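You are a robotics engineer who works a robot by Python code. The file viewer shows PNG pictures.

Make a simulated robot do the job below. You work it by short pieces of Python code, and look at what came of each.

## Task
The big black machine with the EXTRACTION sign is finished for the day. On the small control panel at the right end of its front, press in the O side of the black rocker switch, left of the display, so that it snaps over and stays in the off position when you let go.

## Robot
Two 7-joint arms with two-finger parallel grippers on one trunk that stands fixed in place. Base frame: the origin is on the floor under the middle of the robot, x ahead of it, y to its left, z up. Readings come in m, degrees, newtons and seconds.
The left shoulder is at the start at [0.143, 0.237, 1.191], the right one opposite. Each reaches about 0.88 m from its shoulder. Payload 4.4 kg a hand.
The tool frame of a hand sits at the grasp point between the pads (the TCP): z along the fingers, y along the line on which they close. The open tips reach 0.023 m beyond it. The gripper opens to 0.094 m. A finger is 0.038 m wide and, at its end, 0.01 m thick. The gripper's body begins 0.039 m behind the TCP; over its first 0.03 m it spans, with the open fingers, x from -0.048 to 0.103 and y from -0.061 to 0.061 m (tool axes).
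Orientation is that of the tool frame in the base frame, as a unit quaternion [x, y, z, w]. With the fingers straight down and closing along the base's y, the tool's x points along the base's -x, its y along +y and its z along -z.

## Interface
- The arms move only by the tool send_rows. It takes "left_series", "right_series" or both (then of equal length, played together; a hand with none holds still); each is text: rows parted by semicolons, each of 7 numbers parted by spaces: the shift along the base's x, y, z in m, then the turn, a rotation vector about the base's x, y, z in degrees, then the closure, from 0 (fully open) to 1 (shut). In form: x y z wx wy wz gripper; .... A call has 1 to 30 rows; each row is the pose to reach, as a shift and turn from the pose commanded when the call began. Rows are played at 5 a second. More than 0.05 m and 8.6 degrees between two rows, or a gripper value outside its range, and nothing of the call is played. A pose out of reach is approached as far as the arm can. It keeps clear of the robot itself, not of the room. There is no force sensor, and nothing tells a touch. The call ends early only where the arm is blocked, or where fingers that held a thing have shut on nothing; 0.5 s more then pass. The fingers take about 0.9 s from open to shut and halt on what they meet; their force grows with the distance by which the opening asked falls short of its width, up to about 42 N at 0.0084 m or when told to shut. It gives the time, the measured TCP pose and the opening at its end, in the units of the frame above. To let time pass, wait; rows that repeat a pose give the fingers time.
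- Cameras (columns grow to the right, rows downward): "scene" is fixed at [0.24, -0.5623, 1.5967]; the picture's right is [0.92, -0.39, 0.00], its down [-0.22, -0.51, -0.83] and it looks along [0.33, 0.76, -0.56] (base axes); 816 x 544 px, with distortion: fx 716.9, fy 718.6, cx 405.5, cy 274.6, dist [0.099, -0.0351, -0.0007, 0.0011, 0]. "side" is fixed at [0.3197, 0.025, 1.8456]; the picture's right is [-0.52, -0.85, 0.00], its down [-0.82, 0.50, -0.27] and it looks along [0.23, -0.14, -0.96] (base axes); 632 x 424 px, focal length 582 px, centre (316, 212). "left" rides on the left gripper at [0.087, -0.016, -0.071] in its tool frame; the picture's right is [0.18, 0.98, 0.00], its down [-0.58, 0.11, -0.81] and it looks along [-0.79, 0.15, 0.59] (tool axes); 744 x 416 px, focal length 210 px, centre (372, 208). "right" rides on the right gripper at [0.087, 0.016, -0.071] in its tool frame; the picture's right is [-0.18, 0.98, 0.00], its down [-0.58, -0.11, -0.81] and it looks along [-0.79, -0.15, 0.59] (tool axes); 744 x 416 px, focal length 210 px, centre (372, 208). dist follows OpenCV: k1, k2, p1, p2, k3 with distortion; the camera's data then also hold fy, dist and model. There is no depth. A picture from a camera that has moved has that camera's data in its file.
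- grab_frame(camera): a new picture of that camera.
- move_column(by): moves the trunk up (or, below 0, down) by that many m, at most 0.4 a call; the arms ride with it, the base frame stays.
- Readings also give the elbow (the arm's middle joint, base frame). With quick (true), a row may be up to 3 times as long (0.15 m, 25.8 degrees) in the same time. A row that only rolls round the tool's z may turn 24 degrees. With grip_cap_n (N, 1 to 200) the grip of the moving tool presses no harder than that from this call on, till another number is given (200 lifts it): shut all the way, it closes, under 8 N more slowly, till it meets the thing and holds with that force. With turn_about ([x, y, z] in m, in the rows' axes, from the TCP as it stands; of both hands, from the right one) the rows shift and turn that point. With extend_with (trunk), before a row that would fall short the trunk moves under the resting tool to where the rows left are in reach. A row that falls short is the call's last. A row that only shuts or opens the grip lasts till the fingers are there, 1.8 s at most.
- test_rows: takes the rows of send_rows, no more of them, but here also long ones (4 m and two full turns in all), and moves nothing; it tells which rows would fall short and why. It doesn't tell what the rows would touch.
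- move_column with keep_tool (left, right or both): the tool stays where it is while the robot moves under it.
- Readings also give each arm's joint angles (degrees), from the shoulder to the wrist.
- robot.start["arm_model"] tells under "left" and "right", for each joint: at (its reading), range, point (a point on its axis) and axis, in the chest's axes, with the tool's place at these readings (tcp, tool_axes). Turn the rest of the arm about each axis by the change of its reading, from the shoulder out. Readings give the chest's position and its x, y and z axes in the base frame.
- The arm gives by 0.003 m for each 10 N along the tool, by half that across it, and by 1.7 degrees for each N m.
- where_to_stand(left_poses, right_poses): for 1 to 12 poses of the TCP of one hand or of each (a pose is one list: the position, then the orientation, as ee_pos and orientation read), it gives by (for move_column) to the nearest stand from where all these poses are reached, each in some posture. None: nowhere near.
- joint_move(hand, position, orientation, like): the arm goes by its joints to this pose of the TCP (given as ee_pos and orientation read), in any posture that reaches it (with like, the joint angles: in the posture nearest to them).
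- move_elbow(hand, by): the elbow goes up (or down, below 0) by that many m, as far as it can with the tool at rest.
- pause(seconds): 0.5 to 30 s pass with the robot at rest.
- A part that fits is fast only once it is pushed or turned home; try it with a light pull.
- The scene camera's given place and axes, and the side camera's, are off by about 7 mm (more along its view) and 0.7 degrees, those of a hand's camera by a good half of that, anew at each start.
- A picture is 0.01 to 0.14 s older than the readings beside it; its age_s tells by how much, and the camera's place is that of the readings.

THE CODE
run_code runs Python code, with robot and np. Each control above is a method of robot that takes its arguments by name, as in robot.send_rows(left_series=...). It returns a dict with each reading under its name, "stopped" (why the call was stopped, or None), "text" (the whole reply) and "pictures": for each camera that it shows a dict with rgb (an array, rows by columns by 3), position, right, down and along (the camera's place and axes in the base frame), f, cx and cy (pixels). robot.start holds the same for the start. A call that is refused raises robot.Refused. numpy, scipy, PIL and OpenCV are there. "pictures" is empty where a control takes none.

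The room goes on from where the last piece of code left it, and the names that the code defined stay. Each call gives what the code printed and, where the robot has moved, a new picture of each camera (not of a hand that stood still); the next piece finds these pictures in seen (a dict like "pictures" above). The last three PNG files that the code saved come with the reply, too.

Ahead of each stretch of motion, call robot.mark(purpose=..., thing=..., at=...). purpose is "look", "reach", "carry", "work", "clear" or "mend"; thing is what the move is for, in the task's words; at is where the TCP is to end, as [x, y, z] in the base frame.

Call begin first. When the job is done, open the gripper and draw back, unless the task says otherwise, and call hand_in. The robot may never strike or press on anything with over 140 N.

Request:
begin()

```text
The code runs in /workdir/runs/start0.
time: 0.0
left_ee_pos: [0.5264, 0.1455, 1.2263]
left_orientation: [0.001, 1.0, -0.001, 0.0]
left_gripper_width: 0.094
left_joint angles: [99.2, 62.1, -46.3, 114.9, -70.6, 111.2, -99.9]
left_elbow: [0.4439, 0.4537, 1.2545]
right_ee_pos: [0.5635, -0.2894, 1.2504]
right_orientation: [0.0, 1.0, 0.001, -0.001]
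right_gripper_width: 0.0939
right_joint angles: [92.2, 77.6, -41.0, 107.0, -72.1, 115.2, -123.3]
right_elbow: [0.3671, -0.5291, 1.2553]
trunk travel left (down, up): [-0.186, 0.202]
chest position: [0.0971, -0.0005, 1.1768]
chest axes: [[0.967, -0.0004, -0.2549], [0.0004, 1.0, 0.0], [0.2549, -0.0001, 0.967]]
at 0 s; pictures: scene, right, left, side
```

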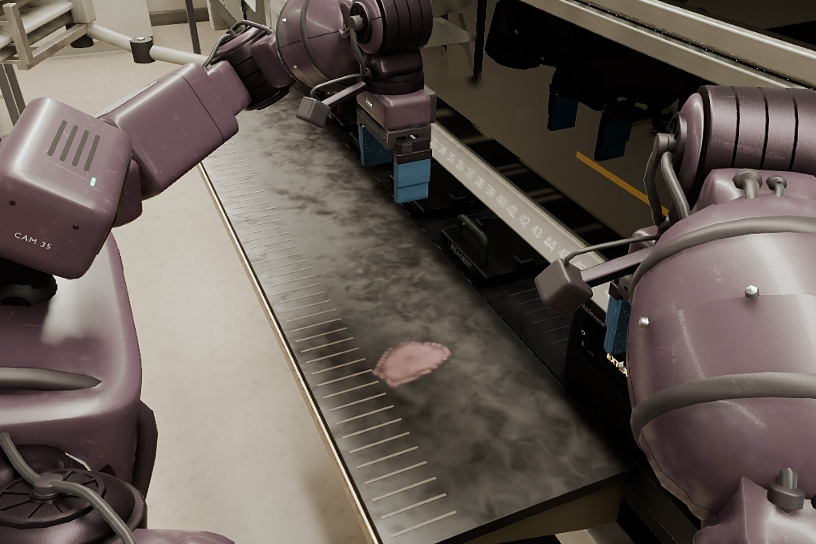

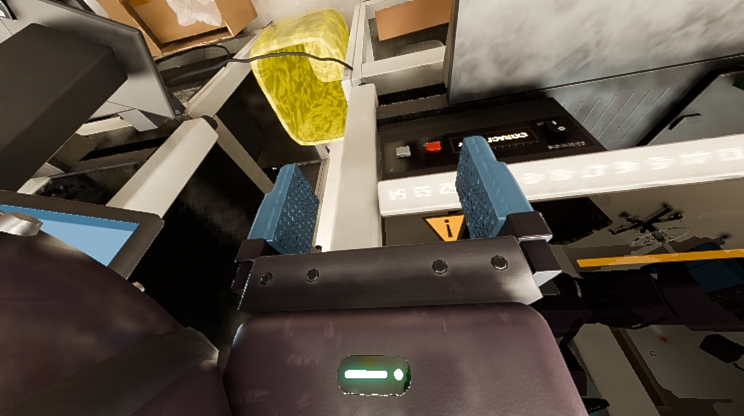

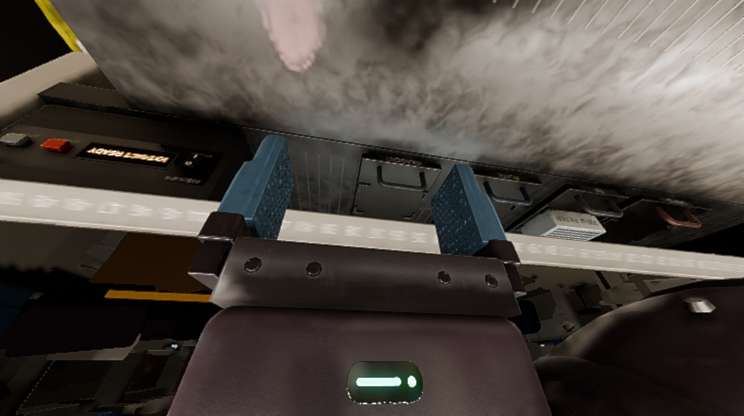

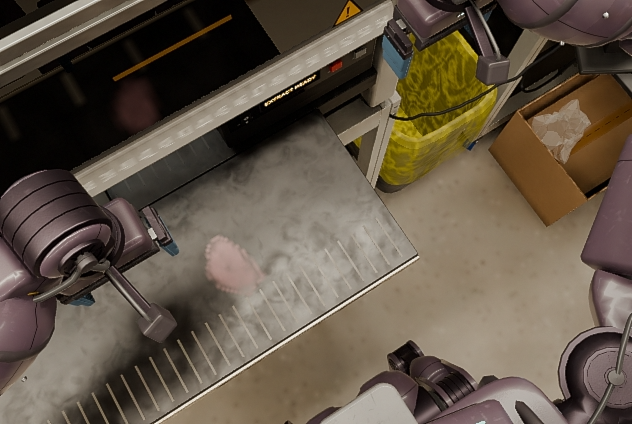

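```python
from PIL import Image
import cv2
P=robot.start['pictures']
for k,v in P.items():
    print(k,{a:(b if a!='rgb' else b.shape) for a,b in v.items()})
def crop(p,box,s,name,g=1.0):
    im=p['rgb'].astype(float)/255
    im=(im**g*255).astype(np.uint8)
    I=Image.fromarray(im).crop(box)
    I=I.resize((I.width*s,I.height*s),Image.BICUBIC); I.save(name)
crop(P['side'],(210,40,390,160),6,'a.png',0.55)
crop(P['left'],(0,100,250,220),5,'b.png',0.55)
crop(P['right'],(380,90,630,190),5,'c.png',0.55)
print(robot.start['arm_model'])
print(robot.start.keys())
```

```text
scene {'position': array([ 0.24  , -0.5623,  1.5967]), 'right': array([ 0.919 , -0.3942,  0.    ]), 'down': array([-0.2205, -0.5141, -0.8289]), 'along': array([ 0.3268,  0.7618, -0.5594]), 'f': 716.9, 'cx': 405.5, 'cy': 274.6, 'fy': 718.6, 'dist': array([ 0.099 , -0.0351, -0.0007,  0.0011,  0.    ]), 'model': 'radial', 'age_s': 0.135, 'rgb': (544, 816, 3)}
right {'position': array([ 0.4782, -0.2721,  1.3227]), 'right': array([0.1846, 0.9828, 0.    ]), 'down': array([ 0.5815, -0.1092,  0.8062]), 'along': array([ 0.7924, -0.1488, -0.5917]), 'f': 210.1, 'cx': 372.0, 'cy': 208.0, 'age_s': 0.124, 'rgb': (416, 744, 3)}
left {'position': array([0.4402, 0.1301, 1.2985]), 'right': array([-0.1843,  0.9828, -0.0014]), 'down': array([0.5829, 0.1105, 0.8049]), 'along': array([ 0.7914,  0.1476, -0.5933]), 'f': 210.1, 'cx': 372.0, 'cy': 208.0, 'age_s': 0.113, 'rgb': (416, 744, 3)}
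side {'position': array([0.3197, 0.025 , 1.8456]), 'right': array([-0.5214, -0.8533,  0.    ]), 'down': array([-0.8213,  0.5018, -0.2714]), 'along': array([ 0.2316, -0.1415, -0.9625]), 'f': 582.5, 'cx': 316.0, 'cy': 212.0, 'age_s': 0.118, 'rgb': (424, 632, 3)}
{'left': {'at': [99.22, 62.07, -46.34, 114.86, -70.63, 111.22, -99.91], 'range': [[-66.0, 170.0], [-23.0, 147.0], [-147.0, 147.0], [2.0, 144.0], [-164.0, 164.0], [-115.0, 115.0], [-172.0, 172.0]], 'point': [[0.02, 0.1708, 0.0], [0.0416, 0.2373, 0.0242], [0.1201, 0.3092, 0.0598], [0.3159, 0.4544, 0.1612], [0.3482, 0.3618, 0.2213], [0.3629, 0.1459, 0.3131], [0.3769, 0.1459, 0.2599]], 'axis': [[0.0, -0.9553, -0.2955], [-0.1603, -0.2917, 0.943], [-0.6995, -0.6405, -0.317], [0.5968, -0.2794, -0.7522], [-0.0626, 0.9183, -0.3909], [0.9526, 0.1718, 0.251], [-0.2548, 0.0001, 0.967]], 'slides': [False, False, False, False, False, False, False], 'tcp': [0.4042, 0.1459, 0.1565], 'tool_axes': [[-0.967, 0.0003, -0.2548], [0.0003, 1.0, 0.0], [0.2548, -0.0001, -0.967]]}, 'right': {'at': [92.21, 77.59, -40.96, 106.99, -72.15, 115.16, -123.28], 'range': [[-66.0, 170.0], [-23.0, 147.0], [-147.0, 147.0], [2.0, 144.0], [-164.0, 164.0], [-115.0, 115.0], [-172.0, 172.0]], 'point': [[0.02, -0.1708, 0.0], [0.0418, -0.2381, 0.0217], [0.0973, -0.3307, 0.0526], [0.2437, -0.5299, 0.1452], [0.3049, -0.4663, 0.219], [0.3925, -0.2885, 0.3453], [0.4064, -0.2885, 0.2921]], 'axis': [[0.0, -0.9553, 0.2955], [0.0385, -0.2953, -0.9546], [0.4935, -0.8251, 0.2751], [-0.6815, -0.1703, 0.7118], [0.3726, 0.7564, 0.5377], [-0.8085, 0.549, -0.212], [0.2539, 0.0004, -0.9672]], 'slides': [False, False, False, False, False, False, False], 'tcp': [0.4336, -0.2885, 0.1886], 'tool_axes': [[-0.9672, 0.0003, -0.2539], [0.0002, 1.0, 0.0004], [0.2539, 0.0004, -0.9672]]}}
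dict_keys(['stopped', 'text', 'time', 'left_ee_pos', 'left_orientation', 'left_gripper_width', 'left_joint angles', 'left_elbow', 'right_ee_pos', 'right_orientation', 'right_gripper_width', 'right_joint angles', 'right_elbow', 'trunk travel left (down, up)', 'chest position', 'chest axes', 'pictures', 'arm_model'])
at 0 s; pictures: a.png, b.png, c.png
```

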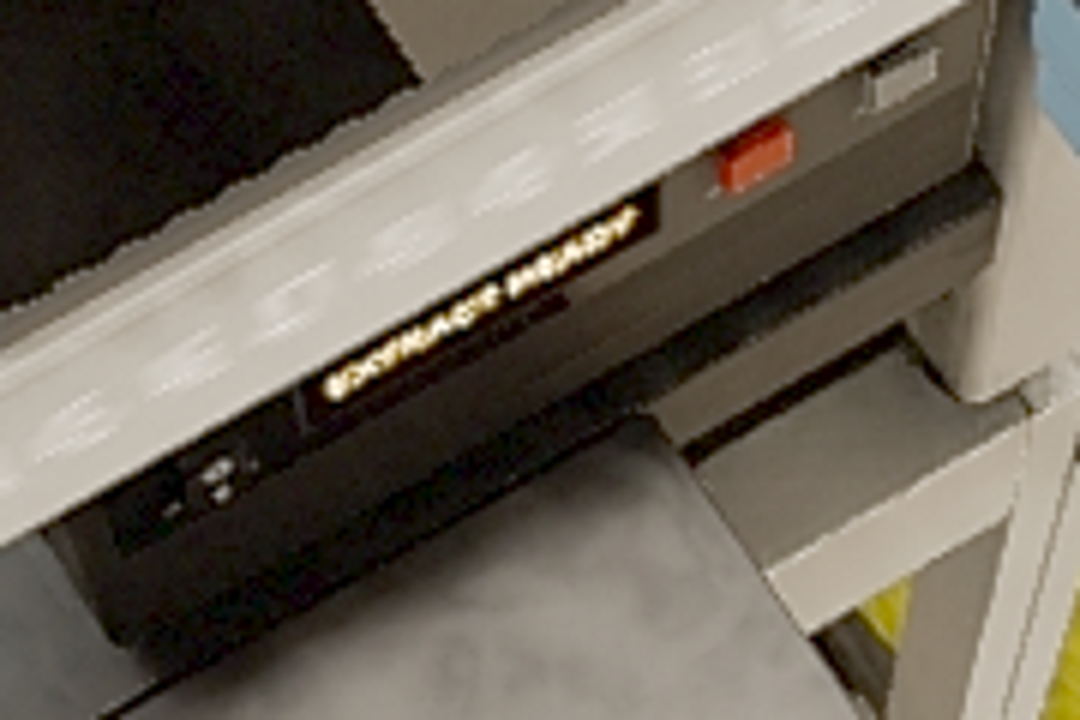

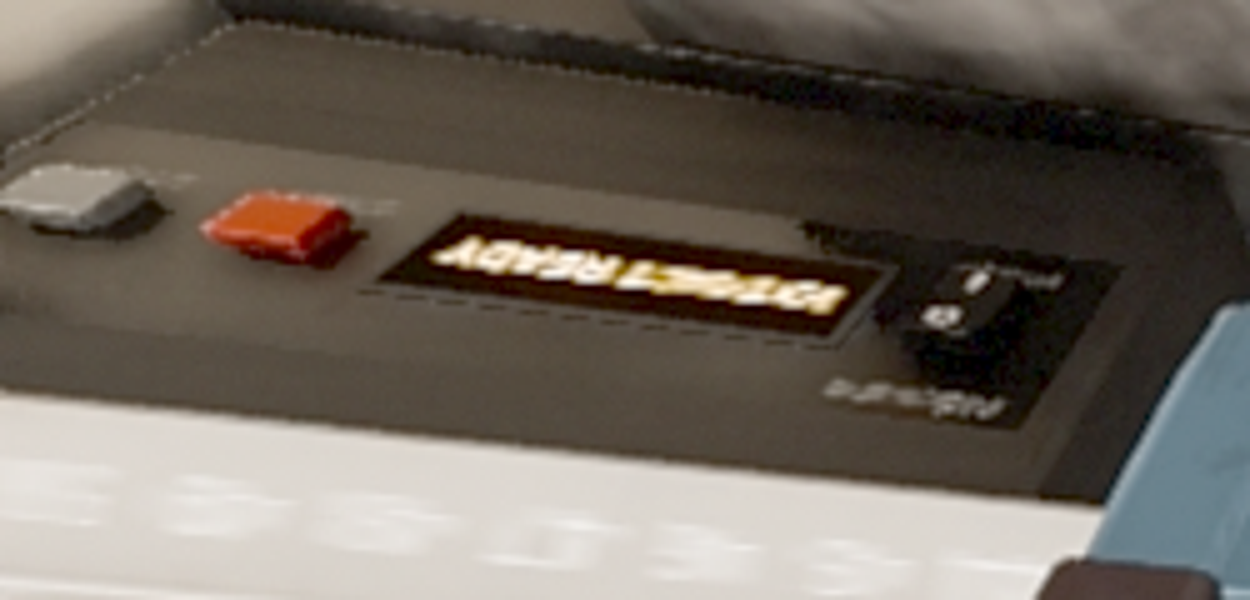

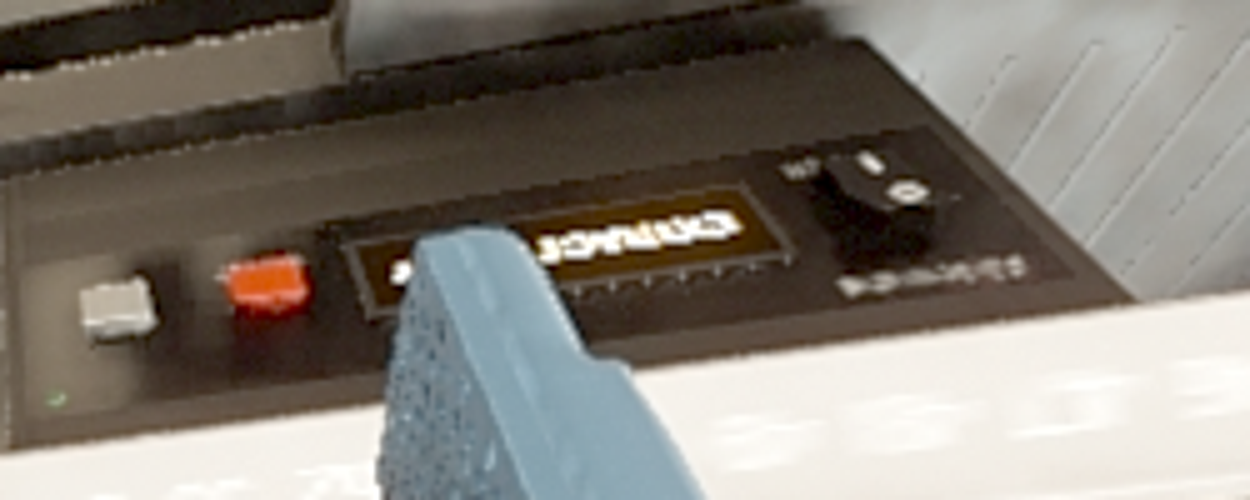

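```python
def ray(p,u,v):
    if 'dist' in p:
        K=np.array([[p['f'],0,p['cx']],[0,p['fy'],p['cy']],[0,0,1]])
        x,y=cv2.undistortPoints(np.array([[[u,v]]],float),K,np.array(p['dist']))[0,0]
    else: x=(u-p['cx'])/p['f']; y=(v-p['cy'])/p['f']
    d=np.array(p['along'])+x*np.array(p['right'])+y*np.array(p['down'])
    return np.array(p['position']),d/np.linalg.norm(d)
def tri(rs):
    A=np.zeros((3,3));b=np.zeros(3)
    for o,d in rs:
        M=np.eye(3)-np.outer(d,d);A+=M;b+=M@o
    X=np.linalg.solve(A,b)
    return X.round(4),[round(float(np.linalg.norm(np.cross(X-o,d))),4) for o,d in rs]
def proj(p,X):
    d=np.array(X)-p['position'];x=d@p['right']/(d@p['along']);y=d@p['down']/(d@p['along'])
    if 'dist' in p:
        k=p['dist'];r=x*x+y*y;s=1+k[0]*r+k[1]*r*r
        return np.array([p['cx']+p['f']*x*s,p['cy']+p['fy']*y*s])
    return np.array([p['cx']+p['f']*x,p['cy']+p['f']*y])
S=lambda u,v:ray(P['side'],210+u/6,40+v/6)
L=lambda u,v:ray(P['left'],u/5,100+v/5)
R_=lambda u,v:ray(P['right'],380+u/5,90+v/5)
print('O',tri([S(217,468),L(940,316),R_(906,191)]))
print('I',tri([S(222,492),L(975,280),R_(871,161)]))
print('red',tri([S(758,160),L(272,218),R_(268,278)]))
print('grey',tri([S(905,82),L(68,190),R_(115,303)]))
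print('O lr',tri([L(940,316),R_(906,191)]))
print('I lr',tri([L(975,280),R_(871,161)]))
print('disp bl',tri([S(305,435),L(893,265),R_(745,185)]))
print('disp tl',tri([L(835,343),R_(792,256)]))
print('box bl',tri([S(120,645),L(1205,165),R_(855,38)]))
crop(P['scene'],(530,260,670,420),6,'a.png',0.5)
```

```text
O (array([ 0.6688, -0.0724,  1.0903]), [0.002, 0.0019, 0.0012])
I (array([ 0.6703, -0.0722,  1.0744]), [0.0021, 0.0021, 0.0014])
red (array([ 0.6727, -0.2248,  1.0835]), [0.0037, 0.0026, 0.0023])
grey (array([ 0.6732, -0.2669,  1.0826]), [0.0034, 0.0027, 0.0025])
O lr (array([ 0.6678, -0.0715,  1.0902]), [0.0011, 0.0011])
I lr (array([ 0.6695, -0.0711,  1.0742]), [0.0013, 0.0013])
disp bl (array([ 0.6755, -0.0974,  1.0686]), [0.0021, 0.0027, 0.0018])
disp tl (array([ 0.6764, -0.0966,  1.0972]), [0.0017, 0.0017])
box bl (array([ 0.6784, -0.0393,  1.0038]), [0.0018, 0.0035, 0.0018])
at 0 s; pictures: a.png
```

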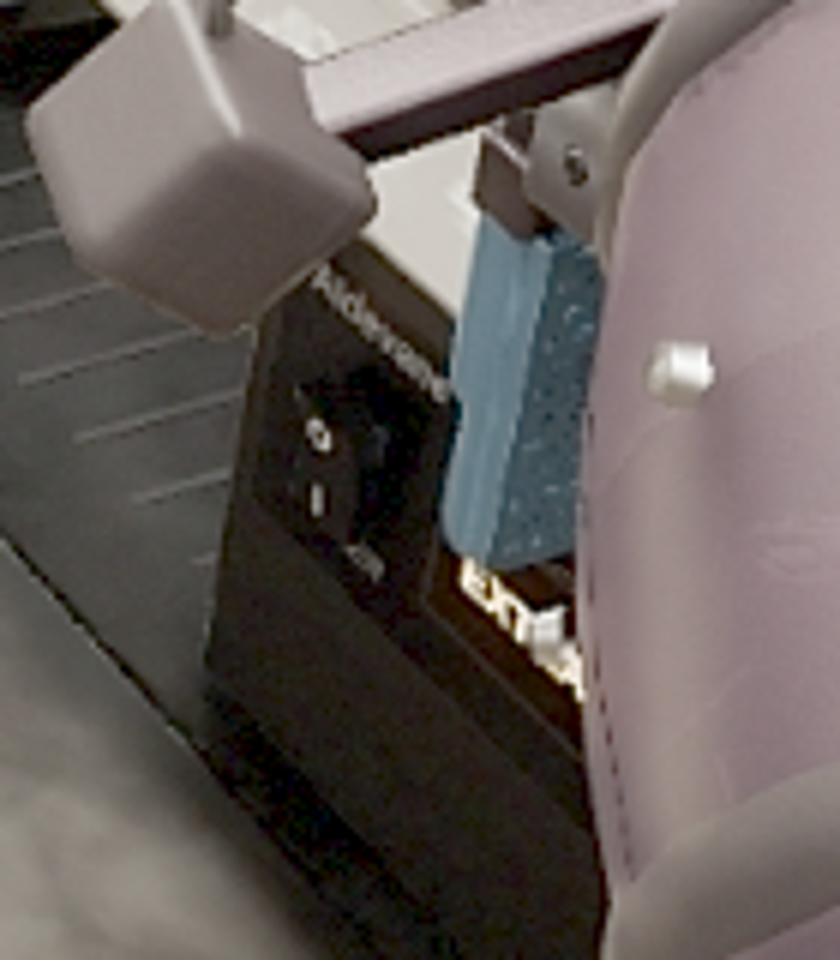

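```python
C=lambda u,v:ray(P['scene'],530+u/6,260+v/6)
print('O',tri([S(217,468),L(940,316),R_(906,191),C(318,435)]))
print('I',tri([S(222,492),L(975,280),R_(871,161),C(316,500)]))
r=lambda c,u,v:ray(P[c],u,v)
print('shelf back right corner',tri([r('side',318.5,108.5),r('right',449,104),r('scene',633,471)]))
print('shelf front right',tri([r('side',418,257),r('scene',388,555)]))
print('pink',tri([r('side',233,265),r('scene',412,363)]))
def atz(rr,z):
    o,d=rr;return (o+d*(z-o[2])/d[2]).round(4)
def atx(rr,x):
    o,d=rr;return (o+d*(x-o[0])/d[0]).round(4)
# rail edges: lines along y -> 2D intersection in x-z
def xz(rs):
    return tri([(np.array([o[0],0,o[2]]),np.array([d[0],0,d[2]])/np.hypot(d[0],d[2])) for o,d in rs])
print('rail lower',xz([S(300,380),L(600,450),R_(900,330),C(400,275)]))
print('rail lower',xz([S(300,380),L(600,450),R_(900,330)]))
print('rail upper',xz([S(300,170),r('left',100,226),r('right',600,190)]))
for x in (0.62,0.64,0.66,0.68): print(x,atx(S(300,380),x),atx(L(600,450),x),atx(R_(900,330),x),atx(C(400,275),x))
crop(P['scene'],(0,0,816,544),2,'a.png',0.6)
crop(P['side'],(0,0,632,424),2,'b.png',0.6)
```

```text
O (array([ 0.6662, -0.0704,  1.095 ]), [0.0033, 0.0038, 0.0035, 0.0058])
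I (array([ 0.6678, -0.0703,  1.0792]), [0.0032, 0.004, 0.0032, 0.0056])
shelf back right corner (array([ 0.6589, -0.1879,  1.0105]), [0.0034, 0.0006, 0.0033])
shelf front right (array([ 0.3841, -0.1865,  1.0207]), [0.0001, 0.0001])
pink (array([0.5119, 0.047 , 1.0171]), [0.0018, 0.0018])
rail lower (array([0.6496, 0.    , 1.1568]), [0.0012, 0.0017, 0.0006, 0.0034])
rail lower (array([0.649 , 0.    , 1.1557]), [0.0002, 0.0004, 0.0006])
rail upper (array([0.6778, 0.    , 1.1833]), [0.0001, 0.0003, 0.0003])
0.62 [ 0.62   -0.0807  1.216 ] [ 0.62   -0.0643  1.1751] [ 0.62   -0.1401  1.1848] [ 0.62   -0.1316  1.1931]
0.64 [ 0.64   -0.0877  1.1741] [ 0.64   -0.0859  1.1614] [ 0.64   -0.1214  1.1654] [ 0.64   -0.1089  1.1719]
0.66 [ 0.66   -0.0948  1.1321] [ 0.66   -0.1075  1.1477] [ 0.66   -0.1028  1.1459] [ 0.66   -0.0862  1.1507]
0.68 [ 0.68   -0.1018  1.0902] [ 0.68   -0.1292  1.1339] [ 0.68   -0.0842  1.1265] [ 0.68   -0.0635  1.1294]
at 0 s; pictures: a.png, b.png
```

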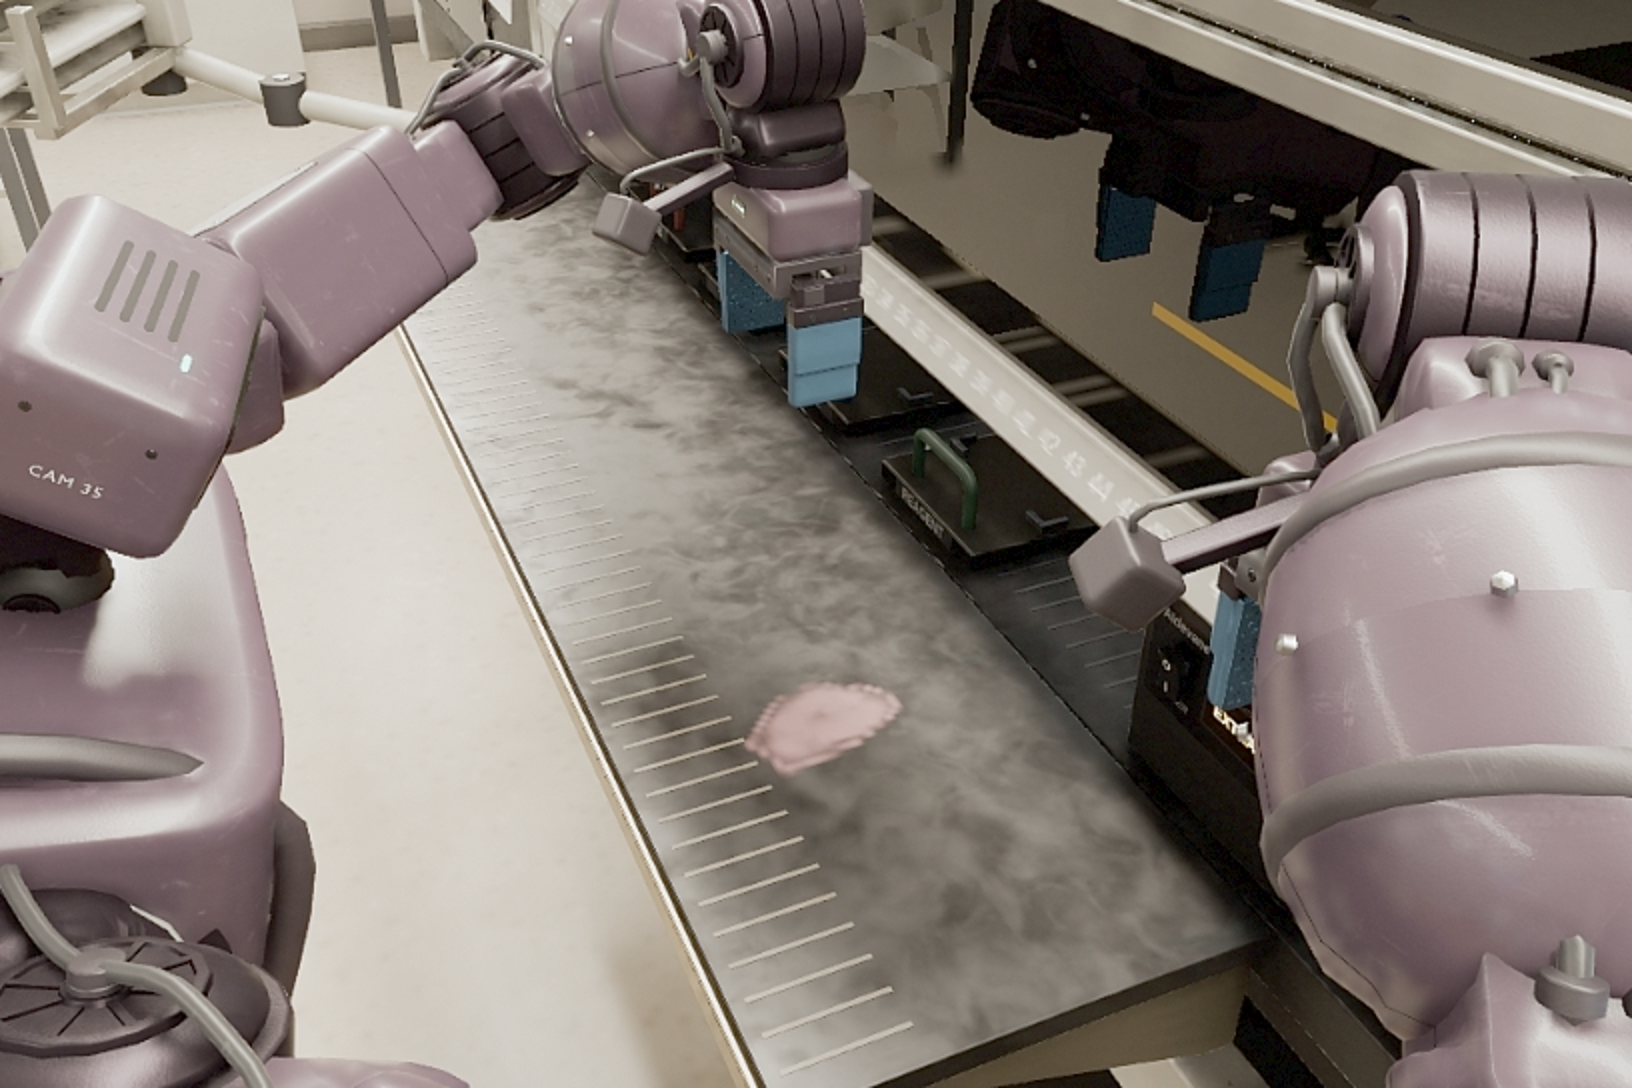

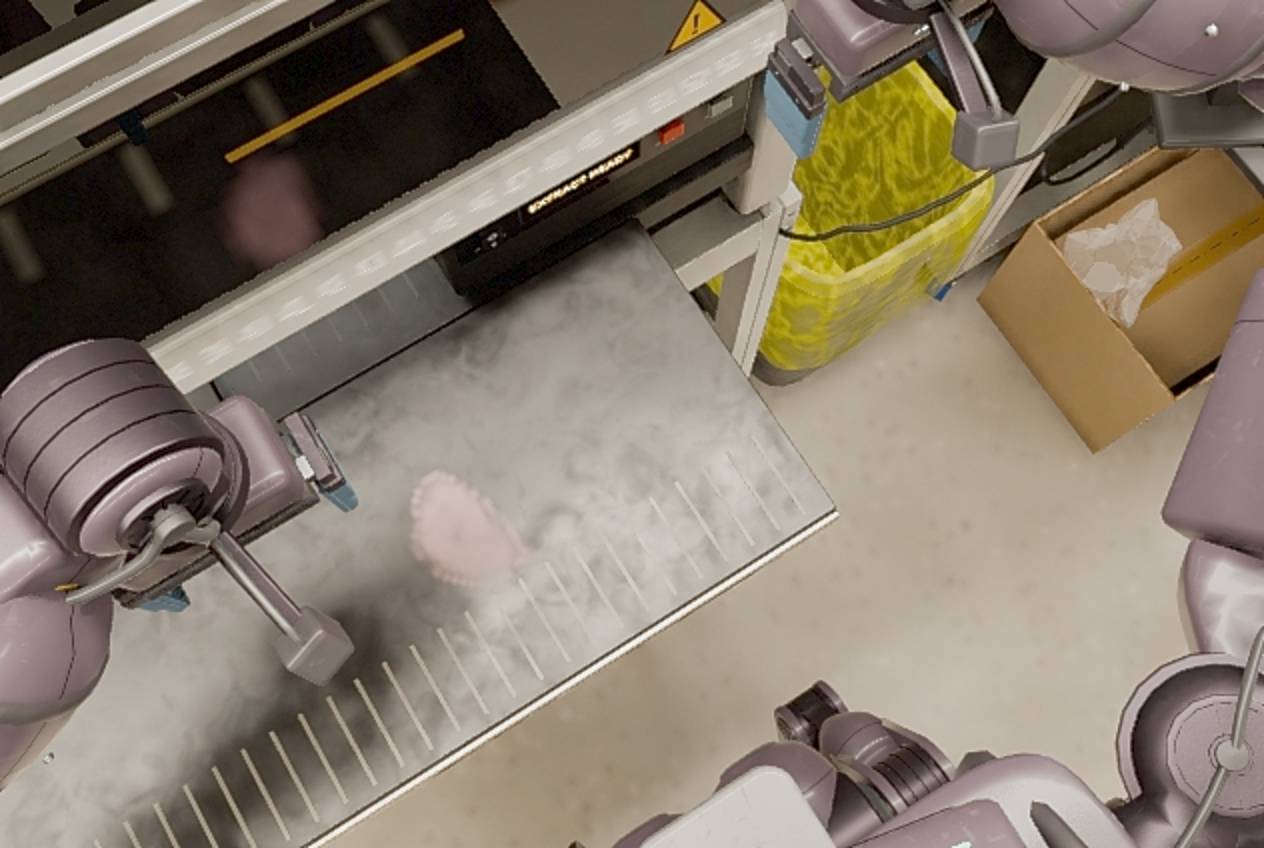

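```python
from scipy.spatial.transform import Rotation as Rot
p0=np.array(robot.start['right_ee_pos']);R0=Rot.from_quat(robot.start['right_orientation'])
def ori(phi,side):
    f=np.radians(phi);z=np.array([np.cos(f),0,-np.sin(f)]);x=np.array([0,side,0.]);y=np.cross(z,x)
    return Rot.from_matrix(np.c_[x,y,z])
def fmt(rows): return '; '.join(' '.join('%.5f'%a for a in r) for r in rows)
def plan(p1,R1,n=20):
    w=(R1*R0.inv()).as_rotvec(degrees=True);rows=[]
    c=np.array([0.545,-0.10,1.12])
    for i in range(1,n+1):
        t=i/n;s=t*t*(3-2*t)
        p=(1-s)**2*p0+2*s*(1-s)*c+s*s*p1
        rows.append([*(p-p0),*(w*s),min(1,t*1.6)])
    return np.array(rows)
am=robot.start['arm_model']['right'];CP=np.array(robot.start['chest position']);CA=np.array(robot.start['chest axes']).T
def fk(q):
    Rm=np.eye(3);t=np.zeros(3);pts=[]
    for i in range(7):
        a=np.array(am['axis'][i]);pt=np.array(am['point'][i]);pts.append(Rm@pt+t)
        Ri=Rot.from_rotvec(a/np.linalg.norm(a)*np.radians(q[i]-am['at'][i])).as_matrix()
        t=Rm@(pt-Ri@pt)+t;Rm=Rm@Ri
    return CP+CA@(Rm@am['tcp']+t),CA@Rm@np.array(am['tool_axes']).T,[CP+CA@p for p in pts]
print(fk(am['at'])[:2])
p1=np.array([0.612,-0.072,1.094])
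for side in (1,-1):
    R1=ori(20,side);rows=plan(p1,R1)
    print(side,R1.as_quat(),np.linalg.norm(rows[-1,3:6]))
    print(robot.test_rows(right_series=fmt(rows))['text'])
```

```text
(array([ 0.56434994, -0.2891923 ,  1.24865156]), array([[-1.00000139e+00,  6.95360000e-04, -1.01782000e-03],
       [ 7.12270000e-04,  9.99999880e-01,  3.95160000e-04],
       [ 1.01798000e-03,  3.35820000e-04, -1.00000151e+00]]))
1 [0.57922797 0.57922797 0.40557979 0.40557979] 109.20756114992689
every row is in reach
-1 [ 0.57922797 -0.57922797  0.40557979 -0.40557979] 109.32154912563719
every row is in reach
at 0 s; pictures: scene, side
```

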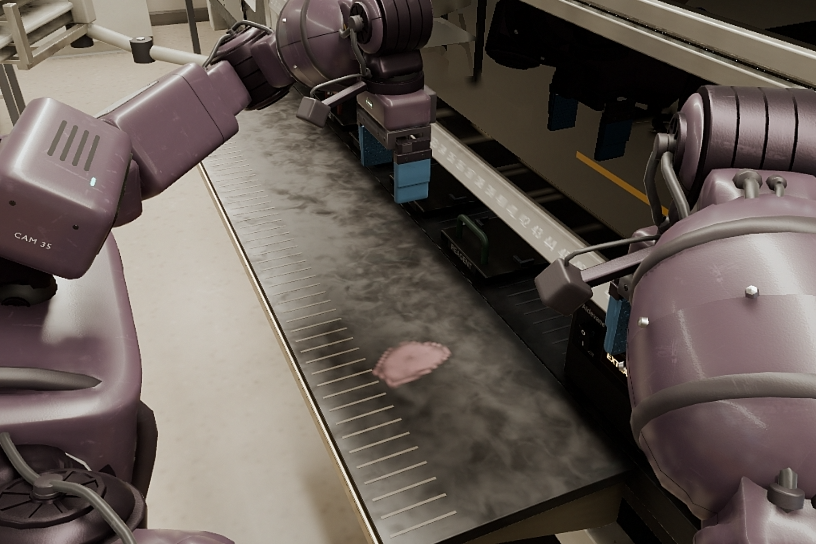

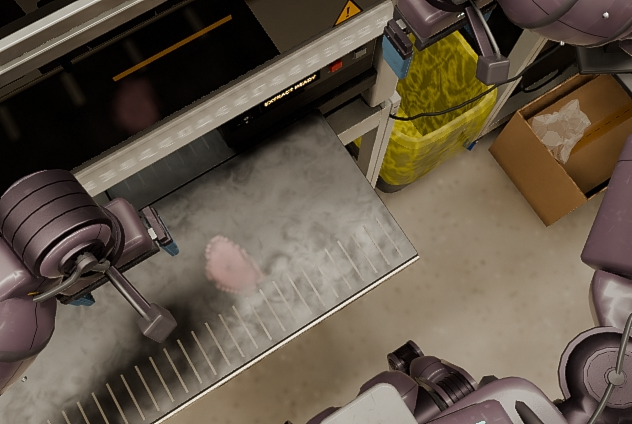

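```python
def ik(q,p,Rm):
    q=np.array(q,float)
    def err(q):
        a,b,_=fk(q);return np.r_[p-a,0.3*Rot.from_matrix(Rm@b.T).as_rotvec()]
    for _ in range(15):
        e=err(q);J=np.array([(e-err(q+0.01*np.eye(7)[i]))/0.01 for i in range(7)]).T
        q+=np.linalg.pinv(J)@e
    return q
body=np.array([[x,y,z] for x in(-0.048,0.11) for y in(-0.061,0.061) for z in(-0.039,-0.1)])
np.set_printoptions(precision=3,suppress=True,linewidth=200)
for side in (1,-1):
    rows=plan(p1,ori(20,side));q=am['at']
    print(side)
    for i,r_ in enumerate(rows):
        Rm=(Rot.from_rotvec(r_[3:6],degrees=True)*R0).as_matrix();p=p0+r_[:3]
        q=ik(q,p,Rm);pts=fk(q)[2];B=p+body@Rm.T
        if i%2: print(q.round(0),'tcp',p,'elb',pts[3],'wr',pts[5],'bx',B[:,0].max().round(3),'by',B[:,1].max().round(3),'bz',B[:,2].min().round(3))
```

```text
1
[  92.   78.  -41.  109.  -72.  112. -120.] tcp [ 0.563 -0.279  1.243] elb [ 0.369 -0.531  1.253] wr [ 0.558 -0.283  1.405] bx 0.612 by -0.215 bz 1.278
[  89.   77.  -40.  113.  -75.  105. -111.] tcp [ 0.561 -0.252  1.224] elb [ 0.37  -0.532  1.244] wr [ 0.544 -0.267  1.385] bx 0.612 by -0.179 bz 1.247
[ 87.  76. -40. 120. -81.  95. -97.] tcp [ 0.559 -0.215  1.199] elb [ 0.374 -0.531  1.231] wr [ 0.523 -0.243  1.354] bx 0.612 by -0.131 bz 1.204
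[ 84.  73. -42. 127. -93.  86. -79.] tcp [ 0.561 -0.176  1.172] elb [ 0.384 -0.525  1.213] wr [ 0.499 -0.214  1.316] bx 0.61 by -0.08 bz 1.157
[  82.   69.  -45.  132. -110.   82.  -59.] tcp [ 0.566 -0.14   1.146] elb [ 0.402 -0.51   1.19 ] wr [ 0.477 -0.182  1.274] bx 0.607 by -0.034 bz 1.115
[  80.   63.  -48.  135. -130.   84.  -40.] tcp [ 0.575 -0.112  1.125] elb [ 0.424 -0.486  1.159] wr [ 0.461 -0.149  1.234] bx 0.602 by 0.001 bz 1.083
[  78.   56.  -52.  135. -147.   90.  -26.] tcp [ 0.587 -0.092  1.11 ] elb [ 0.442 -0.459  1.127] wr [ 0.454 -0.119  1.198] bx 0.599 by 0.023 bz 1.062
[  77.   51.  -55.  133. -161.   95.  -17.] tcp [ 0.599 -0.08   1.101] elb [ 0.453 -0.434  1.101] wr [ 0.454 -0.094  1.171] bx 0.597 by 0.034 bz 1.053
[  76.   47.  -56.  131. -169.   98.  -12.] tcp [ 0.608 -0.074  1.096] elb [ 0.458 -0.418  1.086] wr [ 0.458 -0.078  1.155] bx 0.596 by 0.037 bz 1.05
[  76.   46.  -57.  130. -172.   99.  -10.] tcp [ 0.612 -0.072  1.094] elb [ 0.459 -0.412  1.08 ] wr [ 0.46  -0.072  1.149] bx 0.596 by 0.038 bz 1.05
-1
[  92.   77.  -41.  109.  -74.  115. -124.] tcp [ 0.563 -0.279  1.243] elb [ 0.374 -0.527  1.254] wr [ 0.559 -0.275  1.405] bx 0.612 by -0.214 bz 1.278
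[  93.   74.  -43.  114.  -80.  114. -125.] tcp [ 0.561 -0.252  1.224] elb [ 0.389 -0.516  1.248] wr [ 0.544 -0.237  1.385] bx 0.612 by -0.176 bz 1.247
[  94.   69.  -46.  120.  -89.  113. -127.] tcp [ 0.559 -0.215  1.199] elb [ 0.412 -0.496  1.24 ] wr [ 0.523 -0.188  1.354] bx 0.612 by -0.126 bz 1.204
[  95.   64.  -52.  125. -101.  113. -131.] tcp [ 0.561 -0.176  1.172] elb [ 0.437 -0.469  1.231] wr [ 0.499 -0.138  1.316] bx 0.61 by -0.078 bz 1.157
[  96.   59.  -59.  128. -114.  112. -138.] tcp [ 0.566 -0.14   1.146] elb [ 0.457 -0.442  1.224] wr [ 0.477 -0.099  1.274] bx 0.607 by -0.04 bz 1.115
[  98.   55.  -66.  130. -129.  109. -146.] tcp [ 0.575 -0.112  1.125] elb [ 0.47  -0.421  1.22 ] wr [ 0.461 -0.074  1.234] bx 0.603 by -0.018 bz 1.083
[  99.   54.  -74.  131. -142.  105. -154.] tcp [ 0.587 -0.092  1.11 ] elb [ 0.476 -0.41   1.219] wr [ 0.454 -0.064  1.198] bx 0.599 by -0.011 bz 1.062
[ 100.   53.  -79.  131. -152.  100. -160.] tcp [ 0.599 -0.08   1.101] elb [ 0.477 -0.408  1.22 ] wr [ 0.454 -0.065  1.171] bx 0.597 by -0.014 bz 1.053
[ 100.   54.  -83.  131. -159.   95. -165.] tcp [ 0.608 -0.074  1.096] elb [ 0.476 -0.41   1.221] wr [ 0.458 -0.069  1.155] bx 0.596 by -0.021 bz 1.05
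[ 100.   54.  -84.  131. -161.   93. -166.] tcp [ 0.612 -0.072  1.094] elb [ 0.475 -0.411  1.222] wr [ 0.46  -0.072  1.149] bx 0.596 by -0.024 bz 1.05
at 0 s; pictures: none, as the robot has not moved
```

```python
from scipy.optimize import least_squares
for phi in (20,25):
  for side,q0 in ((1,[76,46,-57,130,-172,99,-10]),(-1,[100,54,-84,131,-161,93,-166])):
    Rm=ori(phi,side).as_matrix()
    for ez in (1.05,1.1,1.15,1.2,1.25,1.3):
        def f(q):
            a,b,pts=fk(q);return np.r_[a-[0.647,-0.072,1.092],0.3*Rot.from_matrix(Rm@b.T).as_rotvec(),pts[3][2]-ez]
        q=least_squares(f,q0,diff_step=1e-4).x
        print(phi,side,ez,q.round(0),fk(q)[2][3])
print('tray corner',tri([r('side',578,70),r('right',178,115)]))
crop(P['right'],(0,0,400,300),3,'a.png',0.6)
```

```text
20 1 1.05 [  71.   43.  -51.  124. -174.   94.  -17.] [ 0.453 -0.402  1.05 ]
20 1 1.1 [  79.   48.  -60.  124. -170.   93.   -8.] [ 0.464 -0.414  1.1  ]
20 1 1.15 [  87.   51.  -69.  125. -166.   91.    0.] [ 0.471 -0.418  1.15 ]
20 1 1.2 [  96.   53.  -80.  125. -163.   89.    9.] [ 0.475 -0.414  1.2  ]
20 1 1.25 [ 106.   54.  -91.  125. -160.   86.   17.] [ 0.476 -0.403  1.25 ]
20 1 1.3 [ 116.   53. -103.  125. -157.   83.   26.] [ 0.473 -0.383  1.3  ]
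20 -1 1.05 [  71.   43.  -51.  124. -174.   94. -197.] [ 0.453 -0.403  1.05 ]
20 -1 1.1 [  79.   48.  -60.  124. -170.   93. -188.] [ 0.464 -0.414  1.1  ]
20 -1 1.15 [  87.   51.  -69.  125. -166.   91. -180.] [ 0.471 -0.418  1.15 ]
20 -1 1.2 [  96.   53.  -80.  125. -163.   89. -171.] [ 0.475 -0.414  1.2  ]
20 -1 1.25 [ 106.   54.  -91.  125. -160.   86. -163.] [ 0.476 -0.403  1.25 ]
20 -1 1.3 [ 116.   53. -103.  125. -157.   83. -154.] [ 0.473 -0.383  1.3  ]
25 1 1.05 [  72.   42.  -48.  123. -169.   96.  -19.] [ 0.456 -0.398  1.05 ]
25 1 1.1 [  79.   47.  -57.  124. -164.   94.  -10.] [ 0.465 -0.412  1.1  ]
25 1 1.15 [  87.   51.  -67.  124. -160.   91.   -2.] [ 0.471 -0.418  1.15 ]
25 1 1.2 [  96.   54.  -77.  124. -157.   88.    6.] [ 0.474 -0.416  1.2  ]
25 1 1.25 [ 105.   55.  -88.  124. -154.   84.   14.] [ 0.474 -0.406  1.25 ]
25 1 1.3 [ 115.   54. -100.  124. -151.   80.   22.] [ 0.47  -0.388  1.3  ]
25 -1 1.05 [  72.   42.  -48.  123. -169.   96. -199.] [ 0.456 -0.398  1.05 ]
25 -1 1.1 [  79.   47.  -57.  124. -164.   94. -190.] [ 0.465 -0.412  1.1  ]
25 -1 1.15 [  87.   51.  -67.  124. -160.   91. -182.] [ 0.471 -0.418  1.15 ]
25 -1 1.2 [  96.   54.  -77.  124. -157.   88. -174.] [ 0.474 -0.416  1.2  ]
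25 -1 1.25 [ 105.   55.  -88.  124. -154.   84. -166.] [ 0.474 -0.406  1.25 ]
25 -1 1.3 [ 115.   54. -100.  124. -151.   80. -158.] [ 0.47  -0.388  1.3  ]
tray corner (array([ 0.494, -0.422,  1.201]), [0.0368, 0.0368])
at 0 s; pictures: a.png
```

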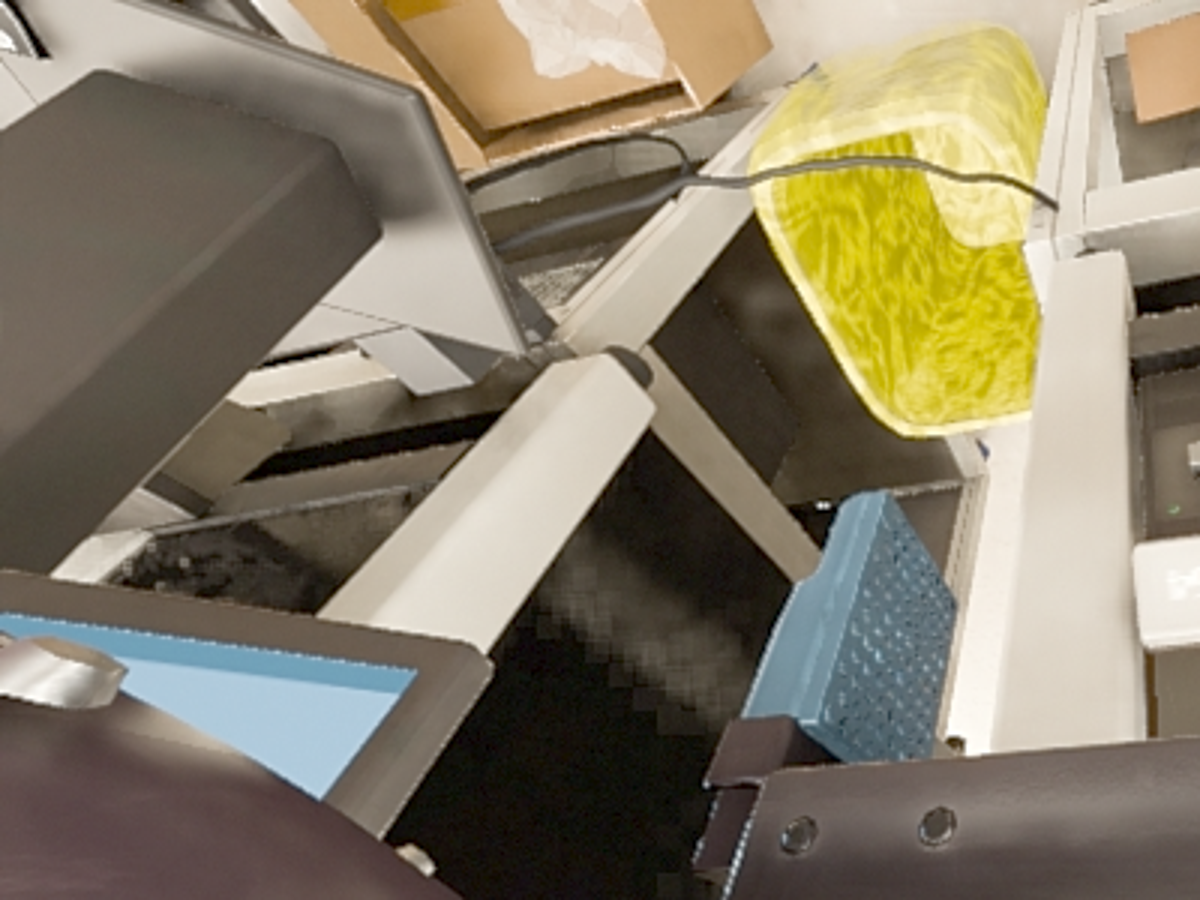

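```python
print('tray corner',tri([r('side',578,71),r('right',140,30)]))
print('kb corner',tri([r('side',602,58),r('right',110,47)]))
for uv in ((163,219),(0,190),(128,278),(110,47),(0,135),(175,117)):
    o,d=r('right',*uv);print(uv,d,[ (o+d*(y-o[1])/d[1]).round(3) for y in(-0.45,-0.55,-0.65)])
crop(P['side'],(452,0,632,130),6,'a.png',0.6)
```

```text
tray corner (array([ 0.512, -0.621,  0.942]), [0.007, 0.007])
kb corner (array([ 0.515, -0.677,  0.943]), [0.0001, 0.0001])
(163, 219) [ 0.453 -0.802 -0.389] [array([ 0.579, -0.45 ,  1.236]), array([ 0.635, -0.55 ,  1.188]), array([ 0.692, -0.65 ,  1.139])]
(0, 190) [ 0.204 -0.924 -0.325] [array([ 0.518, -0.45 ,  1.26 ]), array([ 0.54 , -0.55 ,  1.225]), array([ 0.562, -0.65 ,  1.19 ])]
(128, 278) [ 0.492 -0.846 -0.206] [array([ 0.582, -0.45 ,  1.279]), array([ 0.64 , -0.55 ,  1.255]), array([ 0.698, -0.65 ,  1.231])]
(110, 47) [ 0.066 -0.728 -0.682] [array([ 0.494, -0.45 ,  1.156]), array([ 0.503, -0.55 ,  1.062]), array([ 0.512, -0.65 ,  0.969])]
(0, 135) [ 0.128 -0.897 -0.423] [array([ 0.504, -0.45 ,  1.239]), array([ 0.518, -0.55 ,  1.192]), array([ 0.532, -0.65 ,  1.145])]
(175, 117) [ 0.256 -0.712 -0.654] [array([ 0.542, -0.45 ,  1.159]), array([ 0.578, -0.55 ,  1.067]), array([ 0.614, -0.65 ,  0.975])]
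at 0 s; pictures: a.png
```

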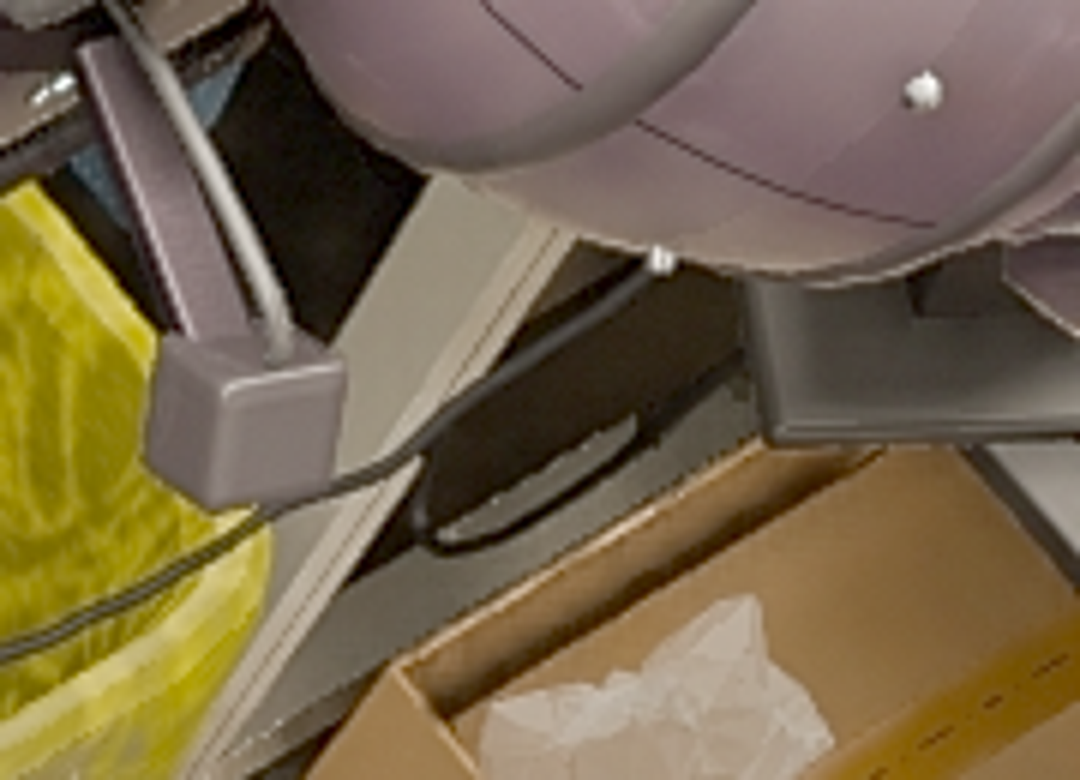

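```python
p1=np.array([0.617,-0.072,1.093]);R1=ori(23,1);rows=plan(p1,R1,20)
print(np.linalg.norm(np.diff(rows[:,3:6],axis=0),axis=1).max())
ex=np.vstack([rows,rows[-1]+[0.033,0,0,0,0,0,0]])
t=robot.test_rows(right_series=fmt(ex))['text'];print(t)
if 'every row is in reach' in t:
    robot.mark(purpose='reach',thing='O side of the black rocker switch',at=p1.tolist())
    o=robot.send_rows(right_series=fmt(rows));print(o['text'])
```

```text
8.05328511385075
every row is in reach
time: 4.5
left_ee_pos: [0.5266, 0.1455, 1.2259]
left_orientation: [0.001, 1.0, -0.001, 0.0]
left_gripper_width: 0.094
left_joint angles: [99.2, 62.0, -46.3, 114.8, -70.7, 111.2, -99.9]
left_elbow: [0.4439, 0.4537, 1.2545]
right_ee_pos: [0.6174, -0.071, 1.0927]
right_orientation: [0.592, 0.588, 0.39, 0.39]
right_gripper_width: 0.0
right_joint angles: [84.1, 50.2, -65.3, 128.9, -163.9, 96.6, -1.5]
right_elbow: [0.469, -0.4151, 1.1373]
right joints allow a turn about the tool's z of: [170.0, -240.0]
trunk travel left (down, up): [-0.186, 0.202]
chest position: [0.0973, -0.0004, 1.1768]
chest axes: [[0.9669, 0.0, -0.2552], [0.0, 1.0, -0.0001], [0.2552, 0.0001, 0.9669]]
at 5 s; pictures: scene, right, side
```

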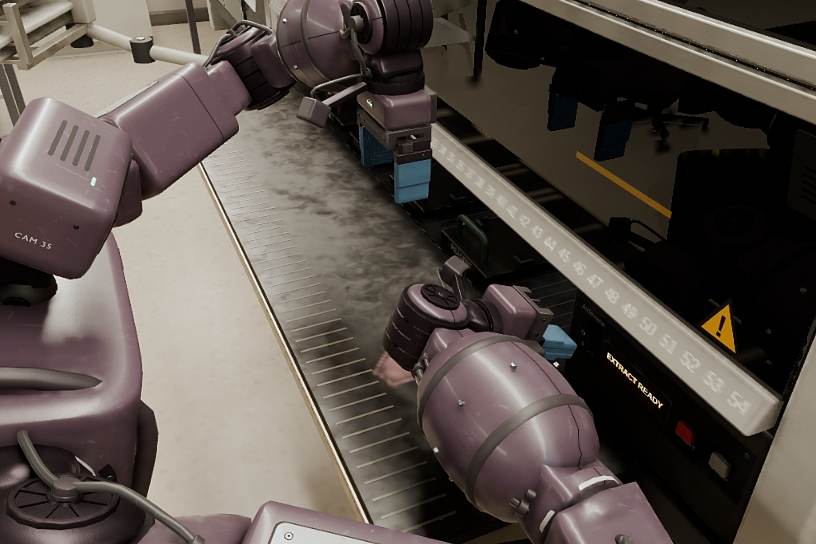

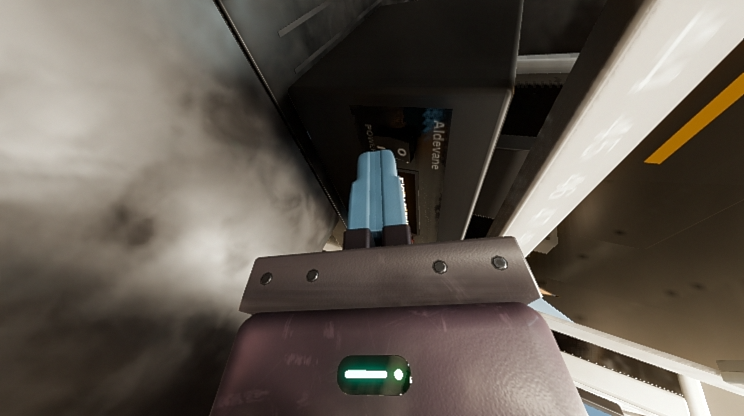

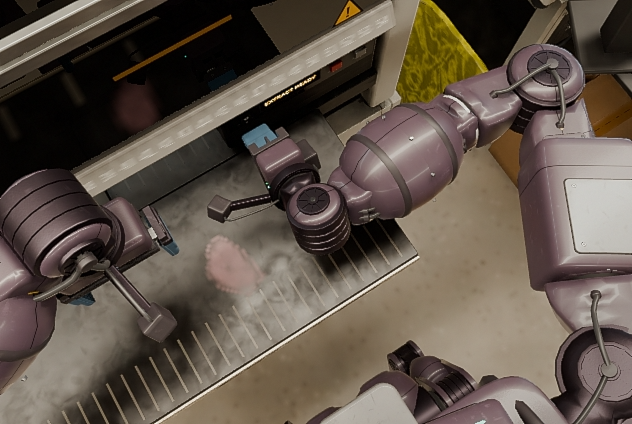

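```python
P1=dict(seen);P1['left']=robot.grab_frame(camera='left')['pictures']['left'];o1=o
crop(P1['right'],(345,105,455,195),10,'a.png',0.55)
crop(P1['left'],(140,90,260,200),9,'b.png',0.55)
crop(P1['scene'],(530,295,640,385),10,'c.png',0.5)
pc=np.array(o['right_ee_pos']);Rc=Rot.from_quat(o['right_orientation'])
for n,X in dict(O=[0.6678,-0.0715,1.0902],I=[0.6695,-0.0711,1.0742],tipUL=pc+Rc.apply([0.019,0.01,0.023]),tipLL=pc+Rc.apply([0.019,-0.01,0.023]),tipML=pc+Rc.apply([0.019,0,0.023]),tipUR=pc+Rc.apply([-0.019,0.01,0.023])).items():
    print(n,np.round(X,4).tolist(),(proj(P1['right'],X)-[345,105])*10,(proj(P1['left'],X)-[140,90])*9,(proj(P1['scene'],X)-[530,295])*10)
```

```text
O [0.6678, -0.0715, 1.0902] [538.891 351.889] [429.474 667.298] [563.337 460.389]
I [0.6695, -0.0711, 1.0742] [324.034 309.565] [493.73 603.71] [554.291 566.197]
tipUL [0.6426, -0.0521, 1.0929] [399.327 351.438] [483.408 561.289] [271.793 394.896]
tipLL [0.6347, -0.052, 1.0745] [ 26.307 410.649] [524.078 429.288] [192.669 540.063]
tipML [0.6387, -0.0521, 1.0837] [210.301 381.443] [503.93 494.68] [232.019 467.826]
tipUR [0.6424, -0.0901, 1.0928] [477.494 833.4  ] [163.485 516.495] [469.492 602.438]
at 5 s; pictures: a.png, b.png, c.png
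```

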